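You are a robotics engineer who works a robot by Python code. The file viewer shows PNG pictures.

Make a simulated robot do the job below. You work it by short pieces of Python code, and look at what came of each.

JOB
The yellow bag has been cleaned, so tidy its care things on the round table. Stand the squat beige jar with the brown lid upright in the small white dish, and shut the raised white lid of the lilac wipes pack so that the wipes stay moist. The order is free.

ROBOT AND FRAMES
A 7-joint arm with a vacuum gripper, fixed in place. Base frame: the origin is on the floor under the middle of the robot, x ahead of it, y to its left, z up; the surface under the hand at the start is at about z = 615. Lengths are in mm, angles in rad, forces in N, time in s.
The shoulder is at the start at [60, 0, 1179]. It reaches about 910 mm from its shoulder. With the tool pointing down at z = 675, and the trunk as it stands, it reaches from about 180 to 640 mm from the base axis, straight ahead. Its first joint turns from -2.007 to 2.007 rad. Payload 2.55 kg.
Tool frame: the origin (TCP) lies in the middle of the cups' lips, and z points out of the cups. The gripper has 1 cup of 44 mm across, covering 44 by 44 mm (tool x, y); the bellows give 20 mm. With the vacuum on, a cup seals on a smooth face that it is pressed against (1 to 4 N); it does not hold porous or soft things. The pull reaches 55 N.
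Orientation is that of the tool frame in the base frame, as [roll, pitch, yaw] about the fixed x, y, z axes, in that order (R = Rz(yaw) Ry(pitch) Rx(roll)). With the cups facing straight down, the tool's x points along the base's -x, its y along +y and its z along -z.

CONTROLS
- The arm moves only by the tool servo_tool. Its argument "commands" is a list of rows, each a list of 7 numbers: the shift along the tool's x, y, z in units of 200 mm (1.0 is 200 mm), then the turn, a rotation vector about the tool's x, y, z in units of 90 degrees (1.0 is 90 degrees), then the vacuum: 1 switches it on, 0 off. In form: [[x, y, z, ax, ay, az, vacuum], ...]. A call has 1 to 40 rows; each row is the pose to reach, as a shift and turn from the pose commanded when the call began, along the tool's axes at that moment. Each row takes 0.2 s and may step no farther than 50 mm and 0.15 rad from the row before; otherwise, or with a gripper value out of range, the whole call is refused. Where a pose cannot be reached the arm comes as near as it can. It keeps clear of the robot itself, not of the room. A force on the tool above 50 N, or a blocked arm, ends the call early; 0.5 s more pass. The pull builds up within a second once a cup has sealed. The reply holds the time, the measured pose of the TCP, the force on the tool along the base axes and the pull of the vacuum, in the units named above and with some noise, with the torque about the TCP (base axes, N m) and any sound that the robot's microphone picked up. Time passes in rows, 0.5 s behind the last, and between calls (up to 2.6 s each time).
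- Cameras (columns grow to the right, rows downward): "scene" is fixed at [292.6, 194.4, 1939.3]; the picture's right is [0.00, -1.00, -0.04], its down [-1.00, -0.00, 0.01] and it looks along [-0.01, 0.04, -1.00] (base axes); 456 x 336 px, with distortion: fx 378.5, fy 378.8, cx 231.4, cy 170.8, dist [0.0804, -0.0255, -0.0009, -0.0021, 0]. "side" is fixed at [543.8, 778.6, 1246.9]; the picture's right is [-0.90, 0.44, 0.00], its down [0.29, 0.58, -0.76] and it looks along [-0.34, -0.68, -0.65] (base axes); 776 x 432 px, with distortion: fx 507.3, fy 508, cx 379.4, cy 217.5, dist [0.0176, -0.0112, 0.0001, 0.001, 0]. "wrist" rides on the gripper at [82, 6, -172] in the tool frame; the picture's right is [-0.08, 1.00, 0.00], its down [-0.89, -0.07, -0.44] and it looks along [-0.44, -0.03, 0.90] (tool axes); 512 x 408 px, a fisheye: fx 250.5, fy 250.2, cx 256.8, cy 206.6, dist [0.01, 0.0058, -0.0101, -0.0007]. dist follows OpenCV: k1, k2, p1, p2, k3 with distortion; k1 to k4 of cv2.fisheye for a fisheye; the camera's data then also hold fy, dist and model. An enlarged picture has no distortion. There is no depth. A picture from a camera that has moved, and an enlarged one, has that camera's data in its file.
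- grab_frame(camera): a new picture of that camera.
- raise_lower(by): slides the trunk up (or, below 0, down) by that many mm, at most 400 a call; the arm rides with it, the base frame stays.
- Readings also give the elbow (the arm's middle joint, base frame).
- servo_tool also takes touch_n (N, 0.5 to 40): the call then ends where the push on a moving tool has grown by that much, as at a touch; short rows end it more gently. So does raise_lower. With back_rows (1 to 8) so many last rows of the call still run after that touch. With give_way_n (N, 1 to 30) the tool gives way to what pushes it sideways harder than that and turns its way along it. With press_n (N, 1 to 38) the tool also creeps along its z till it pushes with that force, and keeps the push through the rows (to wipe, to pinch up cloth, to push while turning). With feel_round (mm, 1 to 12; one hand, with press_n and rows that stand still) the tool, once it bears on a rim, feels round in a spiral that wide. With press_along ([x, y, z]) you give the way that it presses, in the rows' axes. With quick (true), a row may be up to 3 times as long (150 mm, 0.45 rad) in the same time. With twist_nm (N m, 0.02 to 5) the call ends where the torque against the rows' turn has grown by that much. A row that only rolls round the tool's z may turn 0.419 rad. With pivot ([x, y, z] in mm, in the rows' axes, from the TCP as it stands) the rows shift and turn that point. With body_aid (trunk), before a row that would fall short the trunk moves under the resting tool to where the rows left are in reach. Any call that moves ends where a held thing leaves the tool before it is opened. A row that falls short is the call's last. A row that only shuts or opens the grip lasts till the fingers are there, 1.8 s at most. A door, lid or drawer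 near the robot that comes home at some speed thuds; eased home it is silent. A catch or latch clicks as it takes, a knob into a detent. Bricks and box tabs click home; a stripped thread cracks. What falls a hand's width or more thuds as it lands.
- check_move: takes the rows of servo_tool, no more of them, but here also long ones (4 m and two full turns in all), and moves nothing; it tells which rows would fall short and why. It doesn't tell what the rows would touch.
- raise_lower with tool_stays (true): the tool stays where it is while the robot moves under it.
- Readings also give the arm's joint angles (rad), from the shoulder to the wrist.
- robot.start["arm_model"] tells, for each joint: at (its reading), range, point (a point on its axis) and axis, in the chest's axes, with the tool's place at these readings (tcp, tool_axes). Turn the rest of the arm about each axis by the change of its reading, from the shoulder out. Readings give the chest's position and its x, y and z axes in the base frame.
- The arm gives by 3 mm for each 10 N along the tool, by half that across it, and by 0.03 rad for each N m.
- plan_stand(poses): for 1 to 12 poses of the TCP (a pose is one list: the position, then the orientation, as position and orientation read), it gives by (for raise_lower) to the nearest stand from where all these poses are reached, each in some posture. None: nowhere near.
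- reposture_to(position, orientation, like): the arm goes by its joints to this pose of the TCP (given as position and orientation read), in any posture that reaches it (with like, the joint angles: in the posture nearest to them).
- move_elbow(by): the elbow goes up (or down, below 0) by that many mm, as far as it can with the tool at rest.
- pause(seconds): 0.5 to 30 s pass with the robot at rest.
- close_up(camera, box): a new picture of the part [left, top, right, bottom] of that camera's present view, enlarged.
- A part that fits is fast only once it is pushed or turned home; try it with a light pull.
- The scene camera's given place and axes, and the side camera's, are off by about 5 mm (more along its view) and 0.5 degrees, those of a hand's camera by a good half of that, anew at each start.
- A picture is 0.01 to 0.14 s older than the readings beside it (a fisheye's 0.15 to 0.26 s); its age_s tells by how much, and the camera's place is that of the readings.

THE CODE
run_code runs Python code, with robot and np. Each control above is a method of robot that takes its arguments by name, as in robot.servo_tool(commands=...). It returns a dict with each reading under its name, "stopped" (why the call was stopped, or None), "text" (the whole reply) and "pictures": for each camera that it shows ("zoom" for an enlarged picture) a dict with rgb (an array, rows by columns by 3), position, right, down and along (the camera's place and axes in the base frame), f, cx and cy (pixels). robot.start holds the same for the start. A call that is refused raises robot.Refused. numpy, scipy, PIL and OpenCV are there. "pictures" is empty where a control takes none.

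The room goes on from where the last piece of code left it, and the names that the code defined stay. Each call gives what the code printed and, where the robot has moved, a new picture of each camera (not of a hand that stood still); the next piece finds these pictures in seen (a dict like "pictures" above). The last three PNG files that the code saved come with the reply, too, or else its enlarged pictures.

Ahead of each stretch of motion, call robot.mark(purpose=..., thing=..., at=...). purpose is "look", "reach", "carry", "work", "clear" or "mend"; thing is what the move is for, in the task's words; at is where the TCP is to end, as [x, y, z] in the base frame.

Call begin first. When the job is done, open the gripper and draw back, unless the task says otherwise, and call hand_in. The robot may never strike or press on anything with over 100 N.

Request:
begin()

```text
The code runs in /workdir/runs/start0.
time: 0.0
position: [447.1, 298.3, 924.4]
orientation: [-3.139, 0.0, -3.141]
contact_force: [0.4, -0.3, 0.6]
torque: [0.01, 0.0, 0.01]
pull: 0.0
joint angles: [-0.653, 0.607, 0.229, 1.482, 0.002, 0.824, 0.651]
elbow: [245.9, 141.7, 1385.9]
trunk travel left (down, up): [-731.0, 259.0]
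chest position: [1.5, 2.5, 1178.8]
chest axes: [[1.0, 0.0, -0.0008], [0.0, 1.0, -0.0023], [0.0008, 0.0023, 1.0]]
at 0 s; pictures: scene, wrist, side
```

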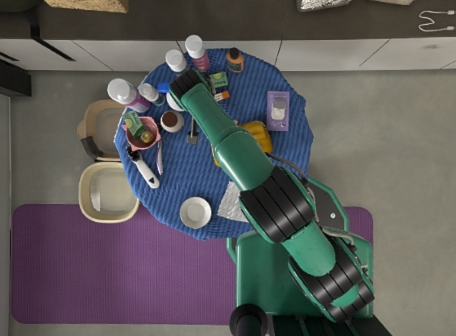

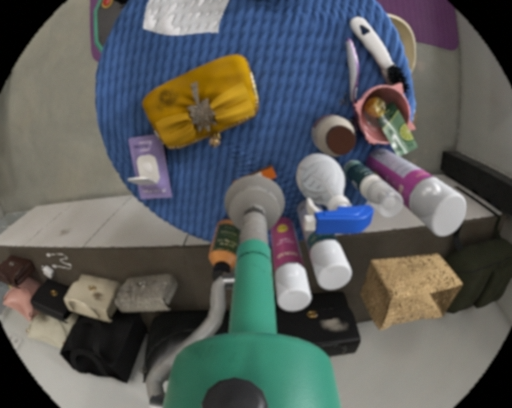

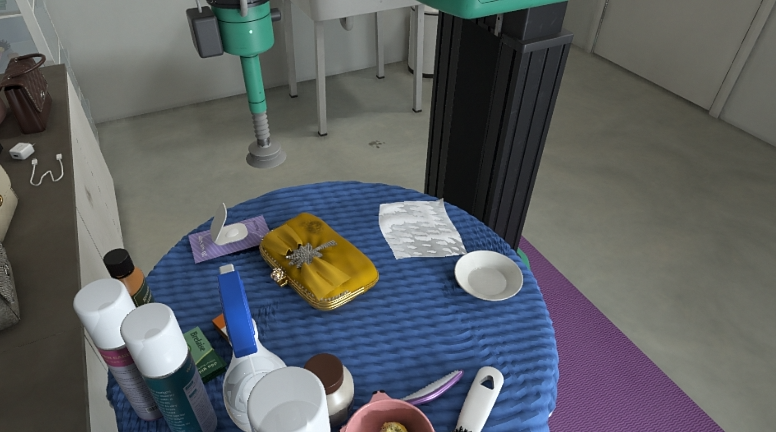

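```python
import numpy as np, cv2
from PIL import Image
print(robot.start.keys())
for k,v in robot.start.items():
    if k not in('pictures',): print(k, v)
for c,p in robot.start['pictures'].items():
    print(c,{k:v for k,v in p.items() if k!='rgb'})
z1=robot.close_up(camera='side',box=[170,180,290,280])
z2=robot.close_up(camera='scene',box=[250,80,310,140])
z3=robot.close_up(camera='wrist',box=[110,120,200,210])
for i,z in enumerate([z1,z2,z3]):
    p=z['pictures']['zoom']; print({k:v for k,v in p.items() if k!='rgb'}, p['rgb'].shape)
    Image.fromarray(p['rgb']).save(f'z{i}.png')
```

```text
dict_keys(['stopped', 'text', 'time', 'position', 'orientation', 'contact_force', 'torque', 'pull', 'joint angles', 'elbow', 'trunk travel left (down, up)', 'chest position', 'chest axes', 'pictures', 'arm_model'])
stopped None
text time: 0.0
position: [447.1, 298.3, 924.4]
orientation: [-3.139, 0.0, -3.141]
contact_force: [0.4, -0.3, 0.6]
torque: [0.01, 0.0, 0.01]
pull: 0.0
joint angles: [-0.653, 0.607, 0.229, 1.482, 0.002, 0.824, 0.651]
elbow: [245.9, 141.7, 1385.9]
trunk travel left (down, up): [-731.0, 259.0]
chest position: [1.5, 2.5, 1178.8]
chest axes: [[1.0, 0.0, -0.0008], [0.0, 1.0, -0.0023], [0.0008, 0.0023, 1.0]]
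time 0.0
position [447.1, 298.3, 924.4]
orientation [-3.139, 0.0, -3.141]
contact_force [0.4, -0.3, 0.6]
torque [0.01, 0.0, 0.01]
pull 0.0
joint angles [-0.653, 0.607, 0.229, 1.482, 0.002, 0.824, 0.651]
elbow [245.9, 141.7, 1385.9]
trunk travel left (down, up) [-731.0, 259.0]
chest position [1.5, 2.5, 1178.8]
chest axes [[1.0, 0.0, -0.0008], [0.0, 1.0, -0.0023], [0.0008, 0.0023, 1.0]]
arm_model {'at': [-0.65275, 0.60685, 0.22899, 1.48144, 0.0014, 0.82345, 0.65171], 'range': [[-1.95477, 1.95477], [-0.31416, 2.70526], [-0.45379, 1.65806], [0.03491, 2.56563], [-2.86234, 2.86234], [-2.00713, 0.95993], [-3.00197, 3.00197]], 'point': [[59.1, -2.5, -99.7], [59.0, -2.7, 0.3], [130.0, 51.3, 129.3], [241.4, 136.4, 208.3], [319.8, 196.3, 166.0], [445.3, 292.6, 20.3], [445.4, 292.8, -49.7]], 'axis': [[0.0008, 0.0023, -1.0], [-0.6073, 0.7945, 0.0013], [-0.6073, 0.7945, 0.0013], [-0.6073, 0.7945, 0.0013], [0.5838, 0.4474, -0.6776], [-0.6066, 0.795, 0.0023], [0.0009, 0.0036, -1.0]], 'slides': [False, False, False, False, False, False, False], 'tcp': [445.5, 293.5, -252.7], 'tool_axes': [[-1.0, 0.0, -0.0009], [0.0, 1.0, 0.0036], [0.0009, 0.0036, -1.0]]}
scene {'position': array([ 292.6,  194.4, 1939.3]), 'right': array([ 0.    , -0.999 , -0.0437]), 'down': array([-1.0e+00, -4.0e-04,  8.4e-03]), 'along': array([-0.0084,  0.0437, -0.999 ]), 'f': 378.5, 'cx': 231.4, 'cy': 170.8, 'fy': 378.8, 'dist': array([ 0.0804, -0.0255, -0.0009, -0.0021,  0.    ]), 'model': 'radial', 'age_s': 0.022}
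wrist {'position': array([ 365.2,  304.8, 1095.8]), 'right': array([ 0.0797,  0.9968, -0.0021]), 'down': array([ 0.8929, -0.0705,  0.4447]), 'along': array([ 0.4431, -0.0373, -0.8957]), 'f': 250.5, 'cx': 256.8, 'cy': 206.6, 'fy': 250.2, 'dist': array([ 0.01  ,  0.0058, -0.0101, -0.0007]), 'model': 'fisheye', 'age_s': 0.237}
side {'position': array([ 543.8,  778.6, 1246.9]), 'right': array([-0.8962,  0.4436,  0.    ]), 'down': array([ 0.2891,  0.584 , -0.7585]), 'along': array([-0.3365, -0.6798, -0.6516]), 'f': 507.3, 'cx': 379.4, 'cy': 217.5, 'fy': 508.0, 'dist': array([ 0.0176, -0.0112,  0.0001,  0.001 ,  0.    ]), 'model': 'radial', 'age_s': 0.015}
{'position': array([ 543.8,  778.6, 1246.9]), 'right': array([-0.8962,  0.4436,  0.    ]), 'down': array([ 0.2891,  0.584 , -0.7585]), 'along': array([-0.3365, -0.6798, -0.6516]), 'f': 2215.8, 'cx': 1039.7, 'cy': 163.4, 'age_s': 0.015} (436, 776, 3)
{'position': array([ 292.6,  194.4, 1939.3]), 'right': array([ 0.    , -0.999 , -0.0437]), 'down': array([-1.0e+00, -4.0e-04,  8.4e-03]), 'along': array([-0.0084,  0.0437, -0.999 ]), 'f': 2121.0, 'cx': -43.8, 'cy': 505.8, 'age_s': 0.022} (334, 456, 3)
{'position': array([ 365.2,  304.8, 1095.8]), 'right': array([ 0.0797,  0.9968, -0.0021]), 'down': array([ 0.8929, -0.0705,  0.4447]), 'along': array([ 0.4431, -0.0373, -0.8957]), 'f': 1107.3, 'cx': 766.9, 'cy': 473.8, 'age_s': 0.237} (512, 512, 3)
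at 0 s; pictures: z0.png, z1.png, z2.png
```

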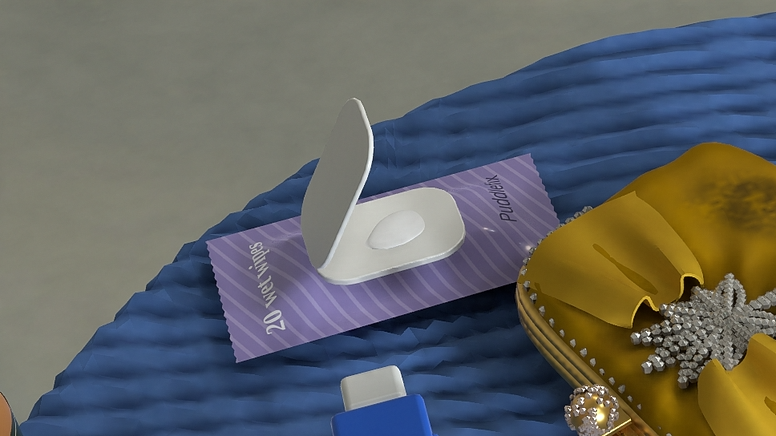

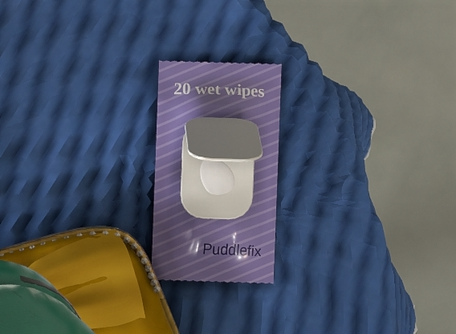

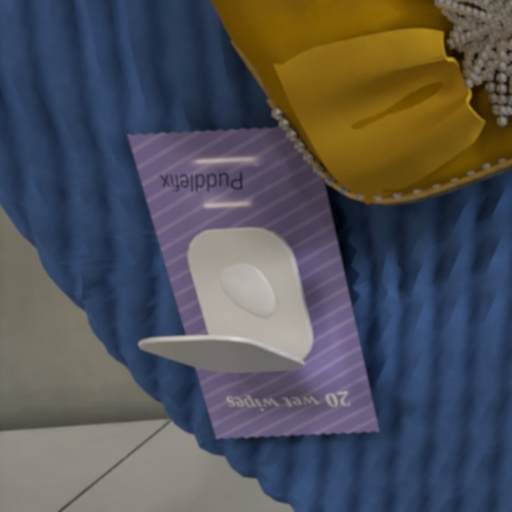

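```python
W_side,W_scene,W_wrist=[z['pictures']['zoom'] for z in (z1,z2,z3)]
z1=robot.close_up(camera='side',box=[270,330,400,432])
z2=robot.close_up(camera='scene',box=[135,85,210,150])
z3=robot.close_up(camera='wrist',box=[290,95,380,185])
J_side,J_scene,J_wrist=[z['pictures']['zoom'] for z in (z1,z2,z3)]
for i,z in enumerate([z1,z2,z3]):
    p=z['pictures']['zoom']; print({k:v for k,v in p.items() if k!='rgb'}, p['rgb'].shape)
    Image.fromarray(p['rgb']).save(f'z{i}.png')
```

```text
{'position': array([ 543.8,  778.6, 1246.9]), 'right': array([-0.8962,  0.4436,  0.    ]), 'down': array([ 0.2891,  0.584 , -0.7585]), 'along': array([-0.3365, -0.6798, -0.6516]), 'f': 2181.9, 'cx': 578.9, 'cy': -482.7, 'age_s': 0.015} (436, 776, 3)
{'position': array([ 292.6,  194.4, 1939.3]), 'right': array([ 0.    , -0.999 , -0.0437]), 'down': array([-1.0e+00, -4.0e-04,  8.4e-03]), 'along': array([-0.0084,  0.0437, -0.999 ]), 'f': 1955.7, 'cx': 530.2, 'cy': 440.4, 'age_s': 0.022} (334, 456, 3)
{'position': array([ 365.2,  304.8, 1095.8]), 'right': array([ 0.0797,  0.9968, -0.0021]), 'down': array([ 0.8929, -0.0705,  0.4447]), 'along': array([ 0.4431, -0.0373, -0.8957]), 'f': 1157.6, 'cx': -154.8, 'cy': 608.5, 'age_s': 0.237} (512, 512, 3)
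at 0 s; pictures: z0.png, z1.png, z2.png
```

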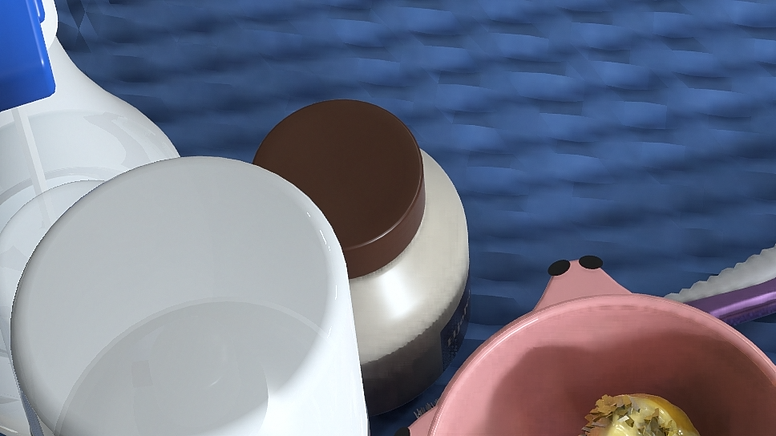

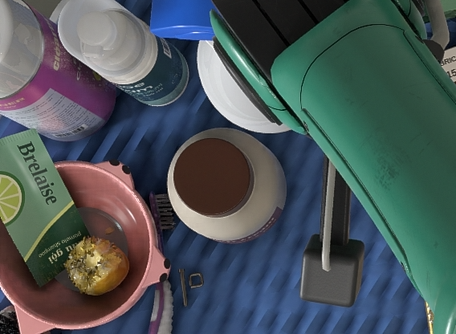

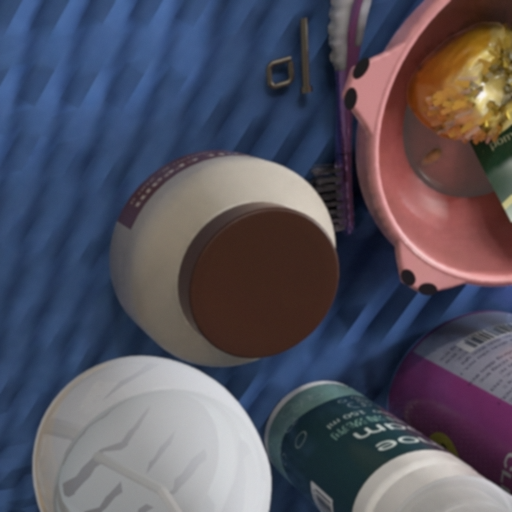

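```python
z1=robot.close_up(camera='side',box=[430,235,550,315])
z2=robot.close_up(camera='scene',box=[160,183,235,240])
D_side,D_scene=[z['pictures']['zoom'] for z in (z1,z2)]
z3=robot.close_up(camera='scene',box=[90,25,330,250])
for i,z in enumerate([z1,z2,z3]):
    p=z['pictures']['zoom']; print({k:v for k,v in p.items() if k!='rgb'}, p['rgb'].shape)
    Image.fromarray(p['rgb']).resize((p['rgb'].shape[1]*(2 if i==2 else 1),p['rgb'].shape[0]*(2 if i==2 else 1)),Image.LANCZOS).save(f'z{i}.png')
```

```text
{'position': array([ 543.8,  778.6, 1246.9]), 'right': array([-0.8962,  0.4436,  0.    ]), 'down': array([ 0.2891,  0.584 , -0.7585]), 'along': array([-0.3365, -0.6798, -0.6516]), 'f': 2770.4, 'cx': -214.6, 'cy': -95.3, 'age_s': 0.015} (436, 776, 3)
{'position': array([ 292.6,  194.4, 1939.3]), 'right': array([ 0.    , -0.999 , -0.0437]), 'down': array([-1.0e+00, -4.0e-04,  8.4e-03]), 'along': array([-0.0084,  0.0437, -0.999 ]), 'f': 2224.0, 'cx': 426.1, 'cy': -71.6, 'age_s': 0.022} (334, 456, 3)
{'position': array([ 292.6,  194.4, 1939.3]), 'right': array([ 0.    , -0.999 , -0.0437]), 'down': array([-1.0e+00, -4.0e-04,  8.4e-03]), 'along': array([-0.0084,  0.0437, -0.999 ]), 'f': 567.5, 'cx': 258.9, 'cy': 215.6, 'age_s': 0.022} (334, 456, 3)
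at 0 s; pictures: z0.png, z1.png, z2.png
```

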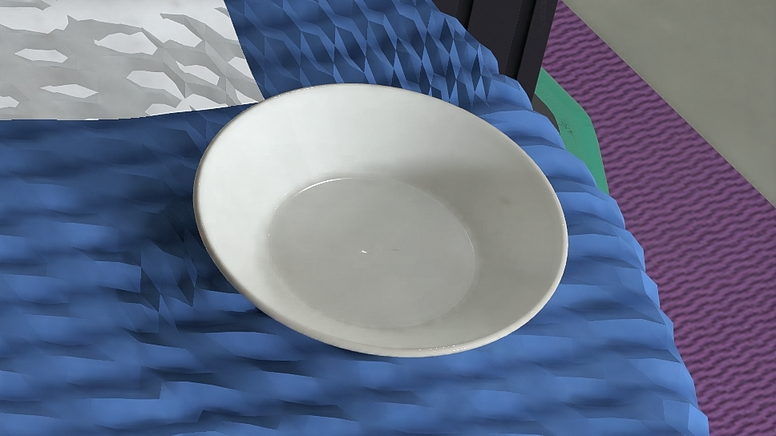

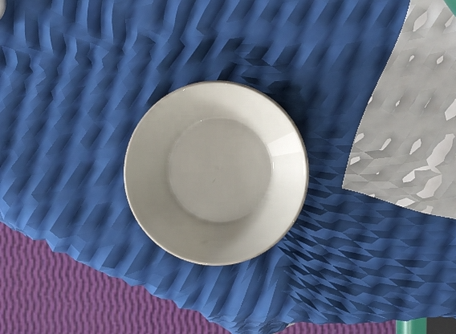

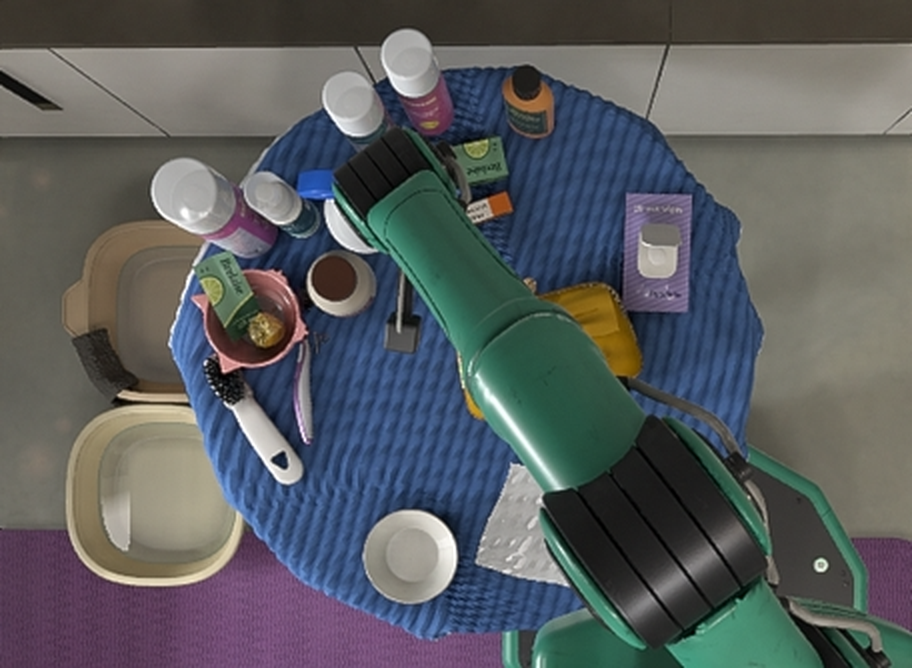

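```python
from scipy.spatial.transform import Rotation as Rot
from scipy.optimize import least_squares
np.set_printoptions(precision=1,suppress=True,linewidth=160)
def ray(p,u,v):
    if 'dist' in p and p.get('model') is not None:
        K=np.array([[p['f'],0,p['cx']],[0,p.get('fy',p['f']),p['cy']],[0,0,1]])
        pt=np.array([[[u,v]]],float)
        if p['model']=='fisheye': x,y=cv2.fisheye.undistortPoints(pt,K,np.array(p['dist']))[0,0]
        else: x,y=cv2.undistortPoints(pt,K,np.array(p['dist']))[0,0]
    else:
        x=(u-p['cx'])/p['f']; y=(v-p['cy'])/p['f']
    d=x*np.array(p['right'])+y*np.array(p['down'])+np.array(p['along'])
    return np.array(p['position'],float), d/np.linalg.norm(d)
def proj(p,X):
    X=np.atleast_2d(X).astype(float)-np.array(p['position'])
    c=np.stack([X@p['right'],X@p['down'],X@p['along']],1)
    if 'dist' in p and p.get('model') is not None:
        K=np.array([[p['f'],0,p['cx']],[0,p.get('fy',p['f']),p['cy']],[0,0,1]])
        if p['model']=='fisheye': return cv2.fisheye.projectPoints(c[None],np.zeros(3),np.zeros(3),K,np.array(p['dist']))[0][0]
        return cv2.projectPoints(c,np.zeros(3),np.zeros(3),K,np.array(p['dist']))[0][:,0]
    return np.stack([p['cx']+p['f']*c[:,0]/c[:,2],p['cy']+p['f']*c[:,1]/c[:,2]],1)
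def tri(*obs):
    A=np.zeros((3,3));b=np.zeros(3);rs=[]
    for p,u,v in obs:
        o,d=ray(p,u,v);M=np.eye(3)-np.outer(d,d);A+=M;b+=M@o;rs.append((o,M))
    X=np.linalg.solve(A,b)
    return X,np.array([np.linalg.norm(M@(X-o)) for o,M in rs])
def onz(p,u,v,z):
    o,d=ray(p,u,v);return o+d*(z-o[2])/d[2]
print('jar lid',tri((J_side,338,174),(J_scene,212,177),(J_wrist,264,283)))
print(tri((J_side,338,174),(J_scene,212,177)),tri((J_side,338,174),(J_wrist,264,283)))
print('dish rim',tri((D_side,381,219),(D_scene,216,173)))
print('dish bottom',tri((D_side,371,252),(D_scene,220,171)))
print('pack corners')
print(tri((W_side,206,241),(W_scene,282,63),(W_wrist,216,438)))
print(tri((W_side,236,363),(W_scene,159,60),(W_wrist,379,431)))
print(tri((W_side,531,153),(W_scene,274,284),(W_wrist,128,134)))
print('lid top')
print(tri((W_side,365,112),(W_scene,224,159),(W_wrist,190,338)))
print('opening',tri((W_side,396,230),(W_scene,217,175),(W_wrist,248,290)))
```

```text
jar lid (array([450.1, 442. , 708.1]), array([2.4, 8.1, 6.6]))
(array([450.6, 447.2, 717.9]), array([2.9, 2.9])) (array([450.4, 436.7, 702.8]), array([0.3, 0.3]))
dish rim (array([144.6, 369.1, 660.8]), array([5.1, 5.1]))
dish bottom (array([144.6, 368.4, 646.2]), array([5.7, 5.7]))
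pack corners
(array([550. ,  50.6, 651.2]), array([3.6, 3.8, 5.3]))
(array([552.7, 123.5, 650.3]), array([3.5, 4.7, 6.1]))
(array([418.6,  55.5, 651.7]), array([3.9, 4.4, 4.6]))
lid top
(array([482. ,  92.1, 722. ]), array([3.6, 3.1, 3.4]))
opening (array([481.7,  90. , 662.2]), array([3.8, 4.3, 5.5]))
at 0 s; pictures: none, as the robot has not moved
```

```python
z1=robot.close_up(camera='side',box=[215,105,315,180])
z2=robot.close_up(camera='wrist',box=[210,160,300,250])
z3=robot.close_up(camera='side',box=[140,0,380,180])
C_side,C_wrist,T_side=[z['pictures']['zoom'] for z in (z1,z2,z3)]
print(z1['text'])
tcp=np.array(robot.start['position'])
th=np.linspace(0,2*np.pi,60)
circ=lambda c,r: np.array(c)+np.stack([r*np.cos(th),r*np.sin(th),0*th],1)
for i,p in enumerate([C_side,C_wrist,T_side]):
    im=p['rgb'].copy()
    for u,v in proj(p,circ(tcp,22)): cv2.circle(im,(int(round(u)),int(round(v))),1,(255,0,0),-1)
    Image.fromarray(im).save(f'z{i}.png')
```

```text
5.83 times; it has an f, cx and cy of its own
at 0 s; pictures: z0.png, z1.png, z2.png
```

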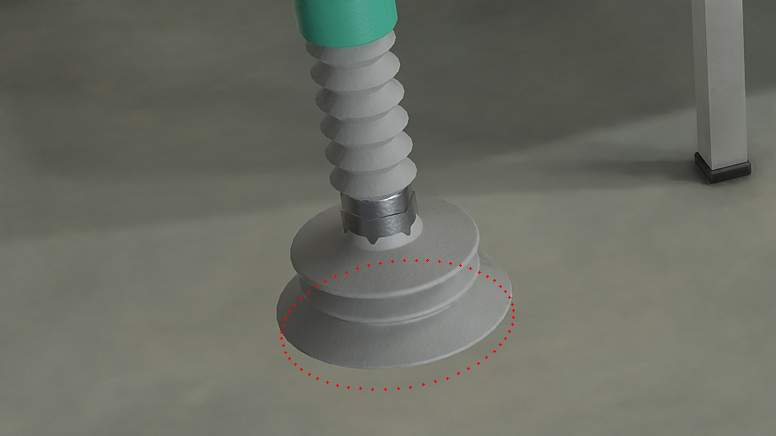

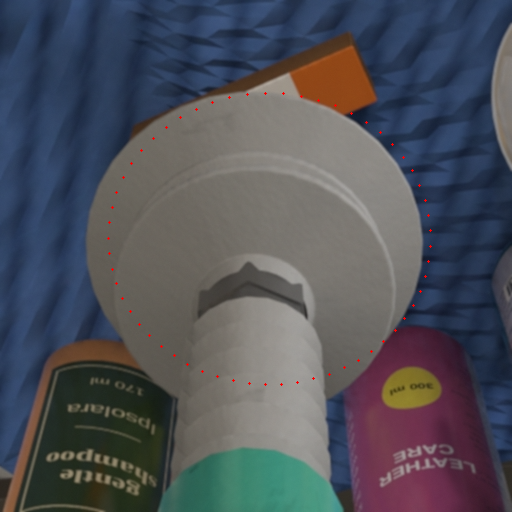

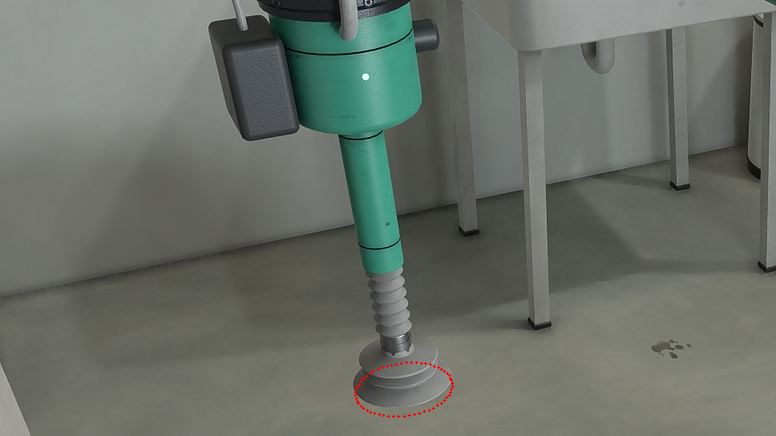

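```python
z1=robot.close_up(camera='side',box=[60,240,400,432])
z2=robot.close_up(camera='wrist',box=[270,130,420,280])
z3=robot.close_up(camera='scene',box=[100,55,210,135])
B_side,B_wrist,B_scene=[z['pictures']['zoom'] for z in (z1,z2,z3)]
def save(p,name,s=1):
    im=p['rgb'] if isinstance(p,dict) else p
    Image.fromarray(im).resize((int(im.shape[1]*s),int(im.shape[0]*s)),Image.LANCZOS).save(name)
save(B_side,'z0.png',2);save(B_wrist,'z1.png',2);save(B_scene,'z2.png',2)
```

```text
at 0 s; pictures: z0.png, z1.png, z2.png
```

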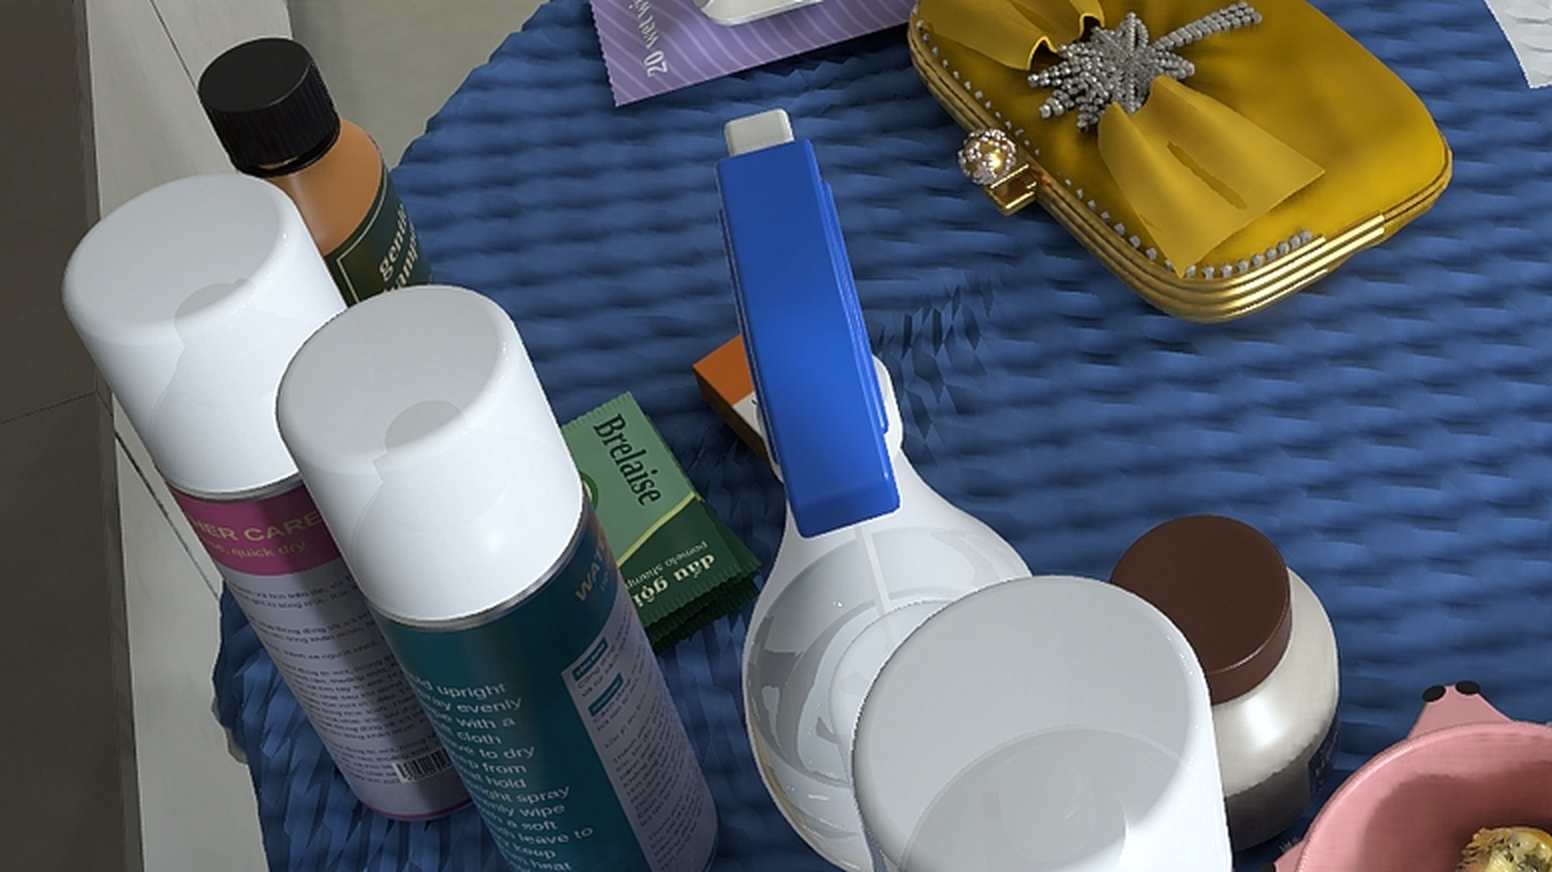

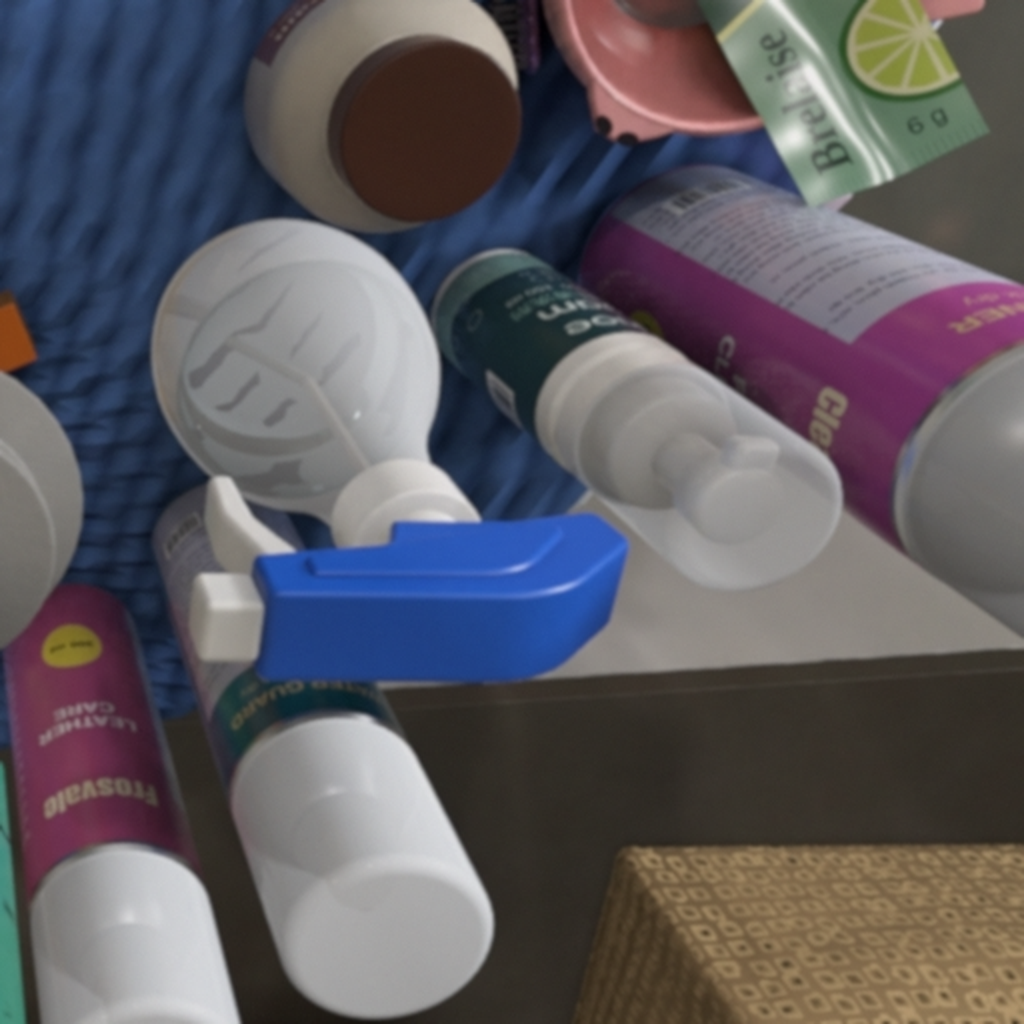

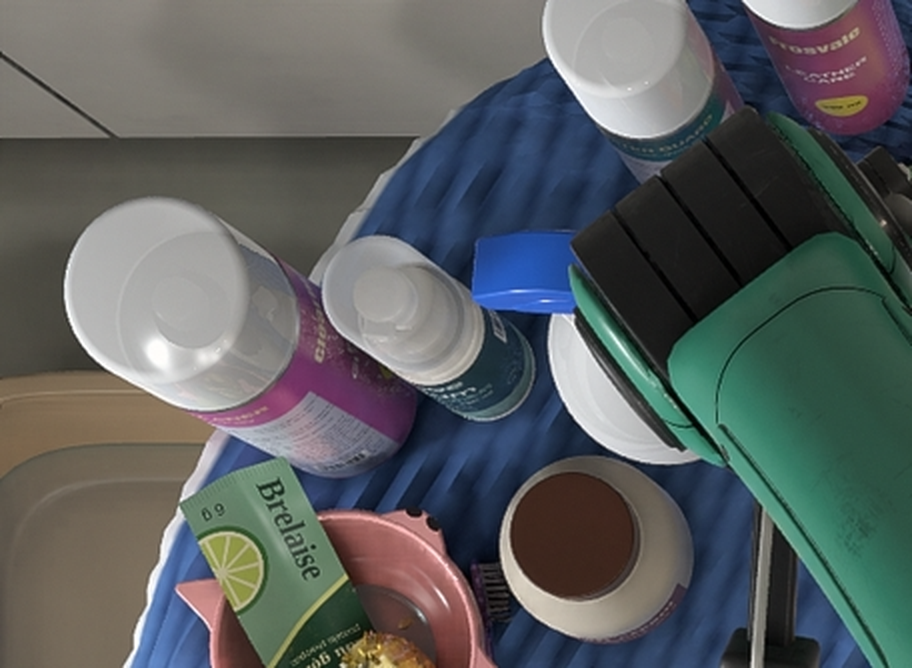

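```python
S0=robot.start['pictures']
print('nozzle',tri((B_side,757/2,125/2),(B_wrist,228/2,632/2)))
print('head front near corner',tri((B_side,808/2,142/2),(B_wrist,272/2,595/2)))
print('head back near corner',tri((B_side,898/2,510/2),(B_wrist,625/2,545/2),(B_scene,474/2,303/2)))
print('foam top',tri((B_wrist,758/2,510/2),(B_scene,372/2,290/2)))
print('big can top',tri((B_side,1028/2,735/2),(B_scene,155/2,292/2)),tri((S0['wrist'],451,214),(B_scene,155/2,292/2)))
print('teal can top',tri((B_side,398/2,375/2),(B_wrist,388/2,940/2),(B_scene,612/2,30/2)))
print('shampoo top',tri((B_side,255/2,75/2),(S0['scene'],234,52)))
# tool geometry: intersect with vertical plane through the tcp facing the side camera
def onplane(p,u,v,P,n):
    o,d=ray(p,u,v);return o+d*((P-o)@n)/(d@n)
for nm,u,v in [('box bl',243,138),('box br',298,132),('box tl',209,22),('body r',422,100),('body l',285,110),('stem',362,137),('stem l',340,137),('stem end',382,270),('knob',438,35)]:
    print(nm,onplane(T_side,u,v,tcp,np.array([0,1,0]))-tcp, onplane(T_side,u,v,tcp+[0,15,0],np.array([0,1,0]))-tcp)
```

```text
nozzle (array([522.5, 355.9, 840.8]), array([0.3, 0.3]))
head front near corner (array([513.5, 365.4, 840.1]), array([0.7, 0.7]))
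head back near corner (array([521.4, 457.6, 812.9]), array([0.7, 6.1, 6.5]))
foam top (array([535.7, 508.8, 771.5]), array([4.3, 4.3]))
big can top (array([514.3, 557.9, 873.8]), array([2.8, 2.8])) (array([518.5, 566. , 848.9]), array([2.1, 2.1]))
teal can top (array([608.4, 400.8, 844.8]), array([1.6, 6.3, 7. ]))
shampoo top (array([637.2, 236.1, 801.6]), array([1., 1.]))
box bl [ 44.1   0.  128.2] [ 45.7  15.  134.3]
box br [ 23.4   0.  126.7] [ 25.7  15.  132.8]
box tl [ 46.2   0.  171.7] [ 47.8  15.  176.4]
body r [-27.    0.  130.5] [-23.1  15.  136.5]
body l [ 26.5   0.  136. ] [ 28.7  15.  141.8]
stem [ -0.8  -0.  120.1] [  2.3  15.  126.4]
stem l [  7.8   0.  121.7] [ 10.6  15.  128. ]
stem end [ 0.5  0.  61.2] [ 3.5 15.  69.4]
knob [-36.8   0.  154.5] [-32.6  15.  159.8]
at 0 s; pictures: none, as the robot has not moved
```

```python
def Rof(o): return Rot.from_euler('xyz',o).as_matrix()
R0=Rof(robot.start['orientation'])
for p in (W_wrist,J_wrist,C_wrist,B_wrist,S0['wrist']): p['cam']='wrist'; p['Rt']=R0
for p in (W_side,J_side,C_side,B_side,D_side,T_side,S0['side']): p['cam']='side'
for p in (W_scene,J_scene,B_scene,D_scene,S0['scene']): p['cam']='scene'
CI={'scene':0,'side':1,'wrist':2}
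def corr(p,c):
    k=CI[p['cam']];t=c[6*k:6*k+3];w=c[6*k+3:6*k+6]
    if p['cam']=='wrist': t=p['Rt']@t; w=p['Rt']@w
    R=Rot.from_rotvec(w).as_matrix()
    q=dict(p);q['position']=np.array(p['position'])+t
    for a in('right','down','along'): q[a]=R@np.array(p[a])
    return q
pts={
 'jar':[(J_side,338,174),(J_scene,212,177),(J_wrist,264,283)],
 'c1':[(W_side,206,241),(W_scene,282,63),(W_wrist,216,438)],
 'c2':[(W_side,236,363),(W_scene,159,60),(W_wrist,379,431)],
 'c3':[(W_side,531,153),(W_scene,274,284),(W_wrist,128,134)],
 'dish':[(D_side,380,213),(D_scene,216,173)],
 'dishb':[(D_side,371,250),(D_scene,220,171)],
 'dot1':[(J_side,559,267),(J_wrist,351,98),(J_scene,166,263)],
 'dot2':[(J_side,590,262),(J_wrist,361,68),(J_scene,163,277)],
 'teal':[(B_side,398/2,375/2),(B_wrist,388/2,940/2),(B_scene,612/2,30/2)],
 'open':[(W_side,396,230),(W_scene,217,175),(W_wrist,248,290)],
}
known=[(tcp,C_side,394,302),(tcp,C_wrist,255,250)]
def BA(pts,known,verbose=True):
    names=list(pts);X0=np.concatenate([tri(*pts[n])[0] for n in names])
    sig=np.array([4,4,6,.006,.006,.006]*2+[2,2,2,.0035,.0035,.0035])
    def f(x):
        c=x[:18]*sig;r=list(x[:18])
        for i,n in enumerate(names):
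            X=x[18+3*i:21+3*i]
            for p,u,v in pts[n]:
                q=corr(p,c);dd=np.linalg.norm(X-q['position'])
                r+=list((proj(q,X)[0]-[u,v])/p['f']*dd/0.7)
        for X,p,u,v in known:
            q=corr(p,c);dd=np.linalg.norm(X-q['position'])
            r+=list((proj(q,X)[0]-[u,v])/p['f']*dd/1.0)
        return np.array(r)
    s=least_squares(f,np.r_[np.zeros(18),X0])
    cov=np.linalg.inv(s.jac.T@s.jac);sd=np.sqrt(np.diag(cov))
    out={n:s.x[18+3*i:21+3*i] for i,n in enumerate(names)}
    if verbose:
        print('cost',2*s.cost,len(s.fun)-len(s.x));print(s.x[:18])
        for i,n in enumerate(names): print(n,out[n],sd[18+3*i:21+3*i])
        print(s.fun[18:])
    return s.x[:18]*sig,out
cal,P=BA(pts,known)
```

```text
cost 16.09794460064441 30
[ 0.6 -0.7  0.3 -1.5 -0.   0.4 -0.2  0.6  0.2  0.7 -0.6 -0.  -0.4  0.9  1.4 -0.2 -0.   0.3]
jar [451.7 439.1 698.5] [1.2 1.3 2.2]
c1 [555.3  38.  632.9] [1.6 2.2 3.1]
c2 [557.8 113.2 632.7] [1.5 1.9 2.9]
c3 [420.7  42.5 631.7] [1.3 2.3 3.1]
dish [140.2 359.6 644. ] [1.9 1.7 3.2]
dishb [139.7 359.2 627.2] [1.9 1.7 3.3]
dot1 [399.5 475.5 664.6] [1.2 1.4 2.5]
dot2 [390.5 477.8 664.1] [1.2 1.4 2.5]
teal [611.3 397.3 838.2] [1.3 1.2 1.6]
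open [485.4  78.3 643.6] [1.3 2.  2.9]
[-0.2 -0.  -0.6  0.5 -0.4  0.2 -0.3  0.  -0.   0.5  0.   0.1 -0.1 -0.1  0.1  0.   0.1 -0.1 -0.1  0.2 -0.3 -0.3 -0.3 -0.2  0.1 -0.   0.  -0.1  0.7 -0.   0.4
 -0.6 -0.1  0.1  0.4  0.4  0.4  0.6 -0.   0.   0.1  0.3  0.1  0.4  0.4 -0.6  0.1 -1.  -0.2 -1.5 -0.2 -0.1  0.1  0.4  0.2  0.1 -0.1  0.8  0.   0. ]
at 0 s; pictures: none, as the robot has not moved
```

```python
DOWN=np.diag([-1.,1,-1])
def Ryaw(a): return Rot.from_euler('z',a).as_matrix()@DOWN
def eul(R): return list(Rot.from_matrix(R).as_euler('xyz'))
state={'p':np.array(robot.start['position']),'R':Rof(robot.start['orientation'])}
def rows_for(poses,vac,p0=None,Rr=None):
    p0=state['p'] if p0 is None else p0; Rr=state['R'] if Rr is None else Rr
    out=[]
    for i,(p,R) in enumerate(poses):
        d=Rr.T@(np.array(p)-p0)/200
        w=Rot.from_matrix(Rr.T@R).as_rotvec()/(np.pi/2)
        v=vac[i] if hasattr(vac,'__len__') else vac
        out.append([float(x) for x in d]+[float(x) for x in w]+[v])
    return out
def upd(r):
    state['p']=np.array(r['position']);state['R']=Rof(r['orientation']);print(r['text']);return r
way=[[451.7,439.1,745],[451.7,439.1,690],[440,435,770],[140,359.5,770],[140,359.5,700],[140,359.5,780],[540,80,780],[525,78,690],[485,78,640]]
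print(robot.check_move(commands=rows_for([(w,DOWN) for w in way],0))['text'])
print(robot.plan_stand(poses=[list(map(float,w))+[float(a) for a in eul(DOWN)] for w in way])['text'])
```

```text
every row is in reach
by: None
at 0 s; pictures: scene, wrist, side
```

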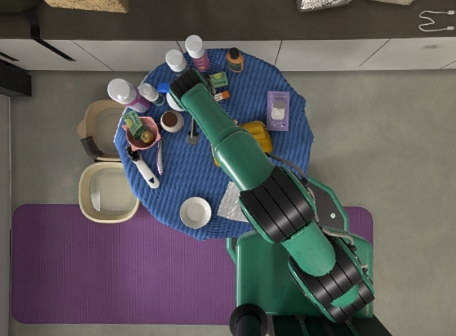

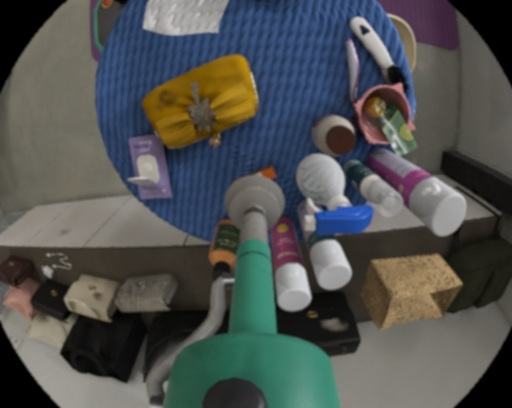

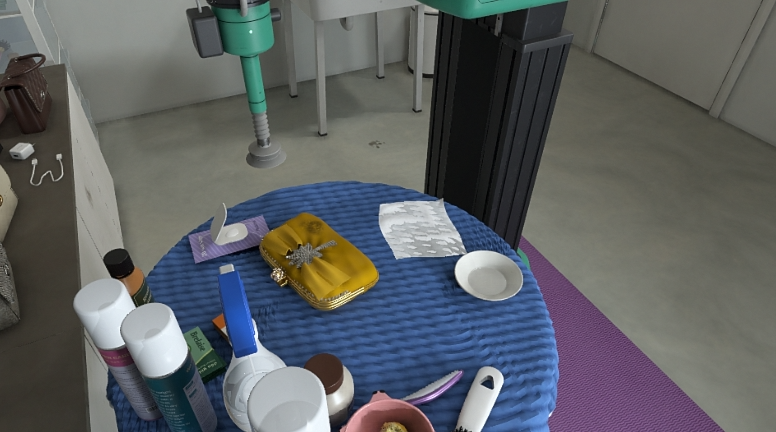

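```python
print(eul(DOWN))
for w in way:
    r=robot.plan_stand(poses=[list(map(float,w))+[float(a) for a in eul(DOWN)]])
    print(w,r['text'])
for w in [[470,455,690],[490,470,690],[452,439,660],[452,439,640]]:
    print(w,robot.check_move(commands=rows_for([(w,DOWN)],0))['text'])
```

```text
[np.float64(3.141592653589793), np.float64(0.0), np.float64(3.141592653589793)]
[451.7, 439.1, 745] by: None
[451.7, 439.1, 690] by: -100.0
[440, 435, 770] by: -100.0
[140, 359.5, 770] by: 0.0
[140, 359.5, 700] by: 0.0
[140, 359.5, 780] by: 0.0
[540, 80, 780] by: 0.0
[525, 78, 690] by: -100.0
[485, 78, 640] by: 0.0
[470, 455, 690] would fall short: row 1 (row 1: joint 6 at its end (1 is at the shoulder); short by 33.0 mm and 0.0 rad; no clear posture reaches the last pose from here; it does with the tool turned by [0.192, -0.192, 0.0] rad about the base axes; with body_aid the robot looks for a place from which the rows are in reach)
[490, 470, 690] would fall short: row 1 (row 1: joint 6 at its end (1 is at the shoulder); short by 72.0 mm and 0.0 rad; no clear posture reaches the last pose from here; it does with the tool turned by [0.367, -0.367, 0.0] rad about the base axes; with body_aid the robot looks for a place from which the rows are in reach)
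[452, 439, 660] would fall short: row 1 (row 1: joint 6 at its end (1 is at the shoulder); short by 7.0 mm and 0.0 rad; the last pose is in reach with the trunk moved by -50.0 mm; with body_aid the robot looks for a place from which the rows are in reach)
[452, 439, 640] would fall short: row 1 (row 1: joint 6 at its end (1 is at the shoulder); short by 13.0 mm and 0.0 rad; the last pose is in reach with the trunk moved by -50.0 mm; with body_aid the robot looks for a place from which the rows are in reach)
at 0 s; pictures: scene, wrist, side
```

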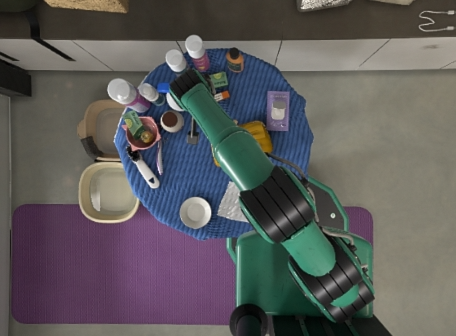

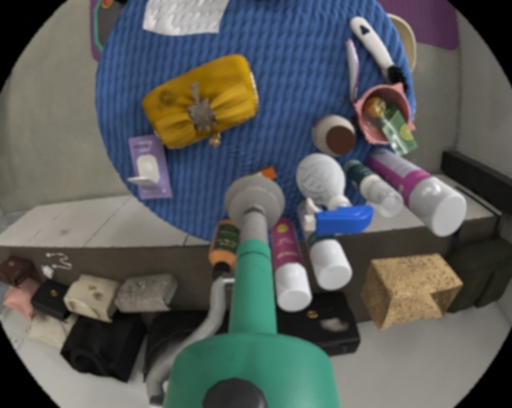

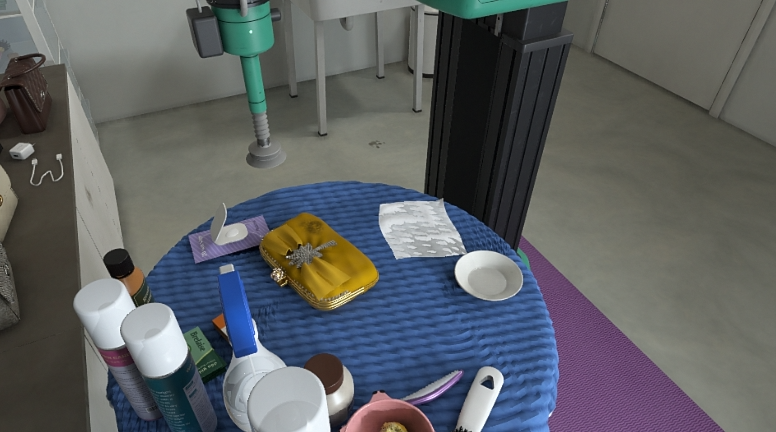

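```python
from scipy.spatial.transform import Slerp
from math import comb
def bez(ctrl,n,Ra=None,Rb=None,ease=True):
    ctrl=np.array(ctrl,float);k=len(ctrl)-1
    t=np.linspace(0,1,400)
    C=sum(comb(k,i)*(t**i*(1-t)**(k-i))[:,None]*ctrl[i] for i in range(k+1))
    return along(C,n,Ra,Rb,ease)
def along(C,n,Ra=None,Rb=None,ease=True):
    s=np.r_[0,np.cumsum(np.linalg.norm(np.diff(C,axis=0),axis=1))]
    Ra=state['R'] if Ra is None else Ra; Rb=DOWN if Rb is None else Rb
    sl=Slerp([0,1],Rot.from_matrix([Ra,Rb]))
    out=[]
    for j in range(1,n+1):
        u=j/n
        if ease: u=u*u*(3-2*u)
        out.append((np.array([np.interp(u*s[-1],s,C[:,a]) for a in range(3)]),sl(u).as_matrix()))
    return out
goal=np.array([451.7,439.1,745])
path=bez([state['p'],[448,425,880],goal],10)
rows=rows_for(path,0)
print(np.array([p for p,_ in path]))
ck=robot.check_move(commands=rows)['text'];print(ck)
if 'every row' in ck:
    robot.mark(purpose='reach',thing='squat beige jar with the brown lid',at=[451.7,439.1,698.5])
    r=upd(robot.servo_tool(commands=rows))
```

```text
[[447.1 304.7 922.1]
 [447.3 321.7 915. ]
 [447.6 345.7 902.3]
 [448.1 372.4 882.9]
 [448.7 397.1 857. ]
 [449.5 416.3 826.8]
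 [450.3 428.7 796.2]
 [451.  435.4 769.9]
 [451.5 438.3 751.7]
 [451.7 439.1 745. ]]
every row is in reach
time: 3.1
position: [451.1, 437.7, 746.2]
orientation: [-3.139, -0.002, -3.141]
contact_force: [-0.3, 0.7, 0.2]
torque: [0.03, -0.03, 0.01]
pull: 0.1
joint angles: [-0.841, 1.384, 0.093, 0.759, 0.002, 0.906, 0.841]
elbow: [266.5, 231.5, 1188.3]
joints allow a turn about the tool's z of: [2.094, -3.84]
trunk travel left (down, up): [-731.0, 259.0]
chest position: [1.2, 3.0, 1179.0]
chest axes: [[1.0, 0.0, -0.0009], [0.0, 1.0, -0.003], [0.0009, 0.003, 1.0]]
at 3 s; pictures: scene, wrist, side
```

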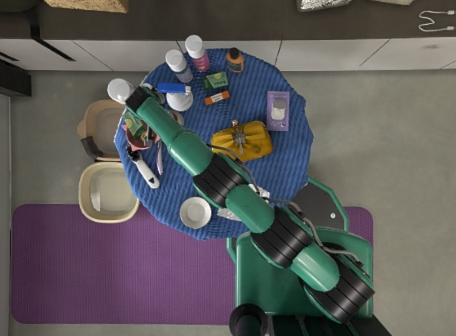

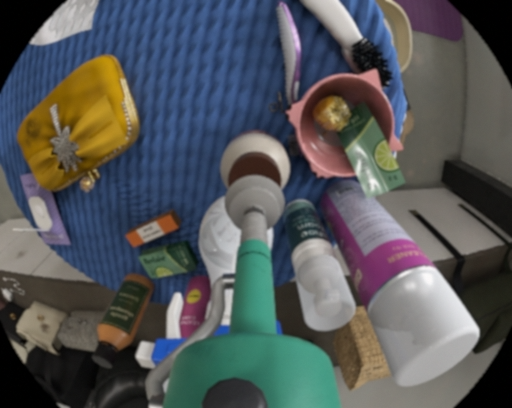

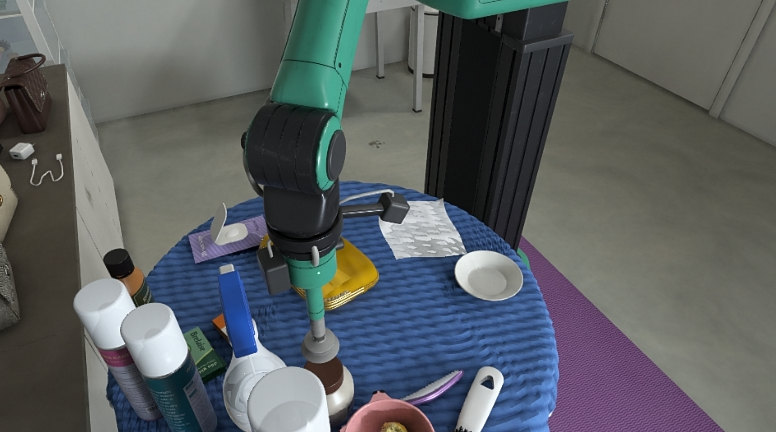

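```python
def zoom(cam,box):
    p=robot.close_up(camera=cam,box=box)['pictures']['zoom'];p['cam']=cam
    if cam=='wrist': p['Rt']=state['R']
    return p
tcp1=state['p'].copy()
J2_wrist=zoom('wrist',[205,125,315,235]);J2_side=zoom('side',[270,310,400,410]);K2_wrist=zoom('wrist',[270,90,370,190])
def draw(p,curves,name,c=None,s=1):
    im=cv2.resize(p['rgb'],None,fx=s,fy=s,interpolation=cv2.INTER_CUBIC)
    q=corr(p,cal if c is None else c)
    cols=[(255,0,0),(0,255,0),(255,255,0),(0,255,255),(255,0,255)]
    for i,cv in enumerate(curves):
        for u,v in proj(q,cv): cv2.circle(im,(int(round((u+.5)*s-.5)),int(round((v+.5)*s-.5))),1,cols[i%5],-1)
    Image.fromarray(im).save(name)
draw(J2_wrist,[circ(P['jar'],24.5),circ(tcp1,22)],'z0.png',s=2)
draw(J2_side,[circ(P['jar'],24.5),circ(tcp1,22)],'z1.png',s=2)
draw(K2_wrist,[[P['dot1'],P['dot2']]],'z2.png',s=1)
```

```text
at 3 s; pictures: z0.png, z1.png, z2.png
```

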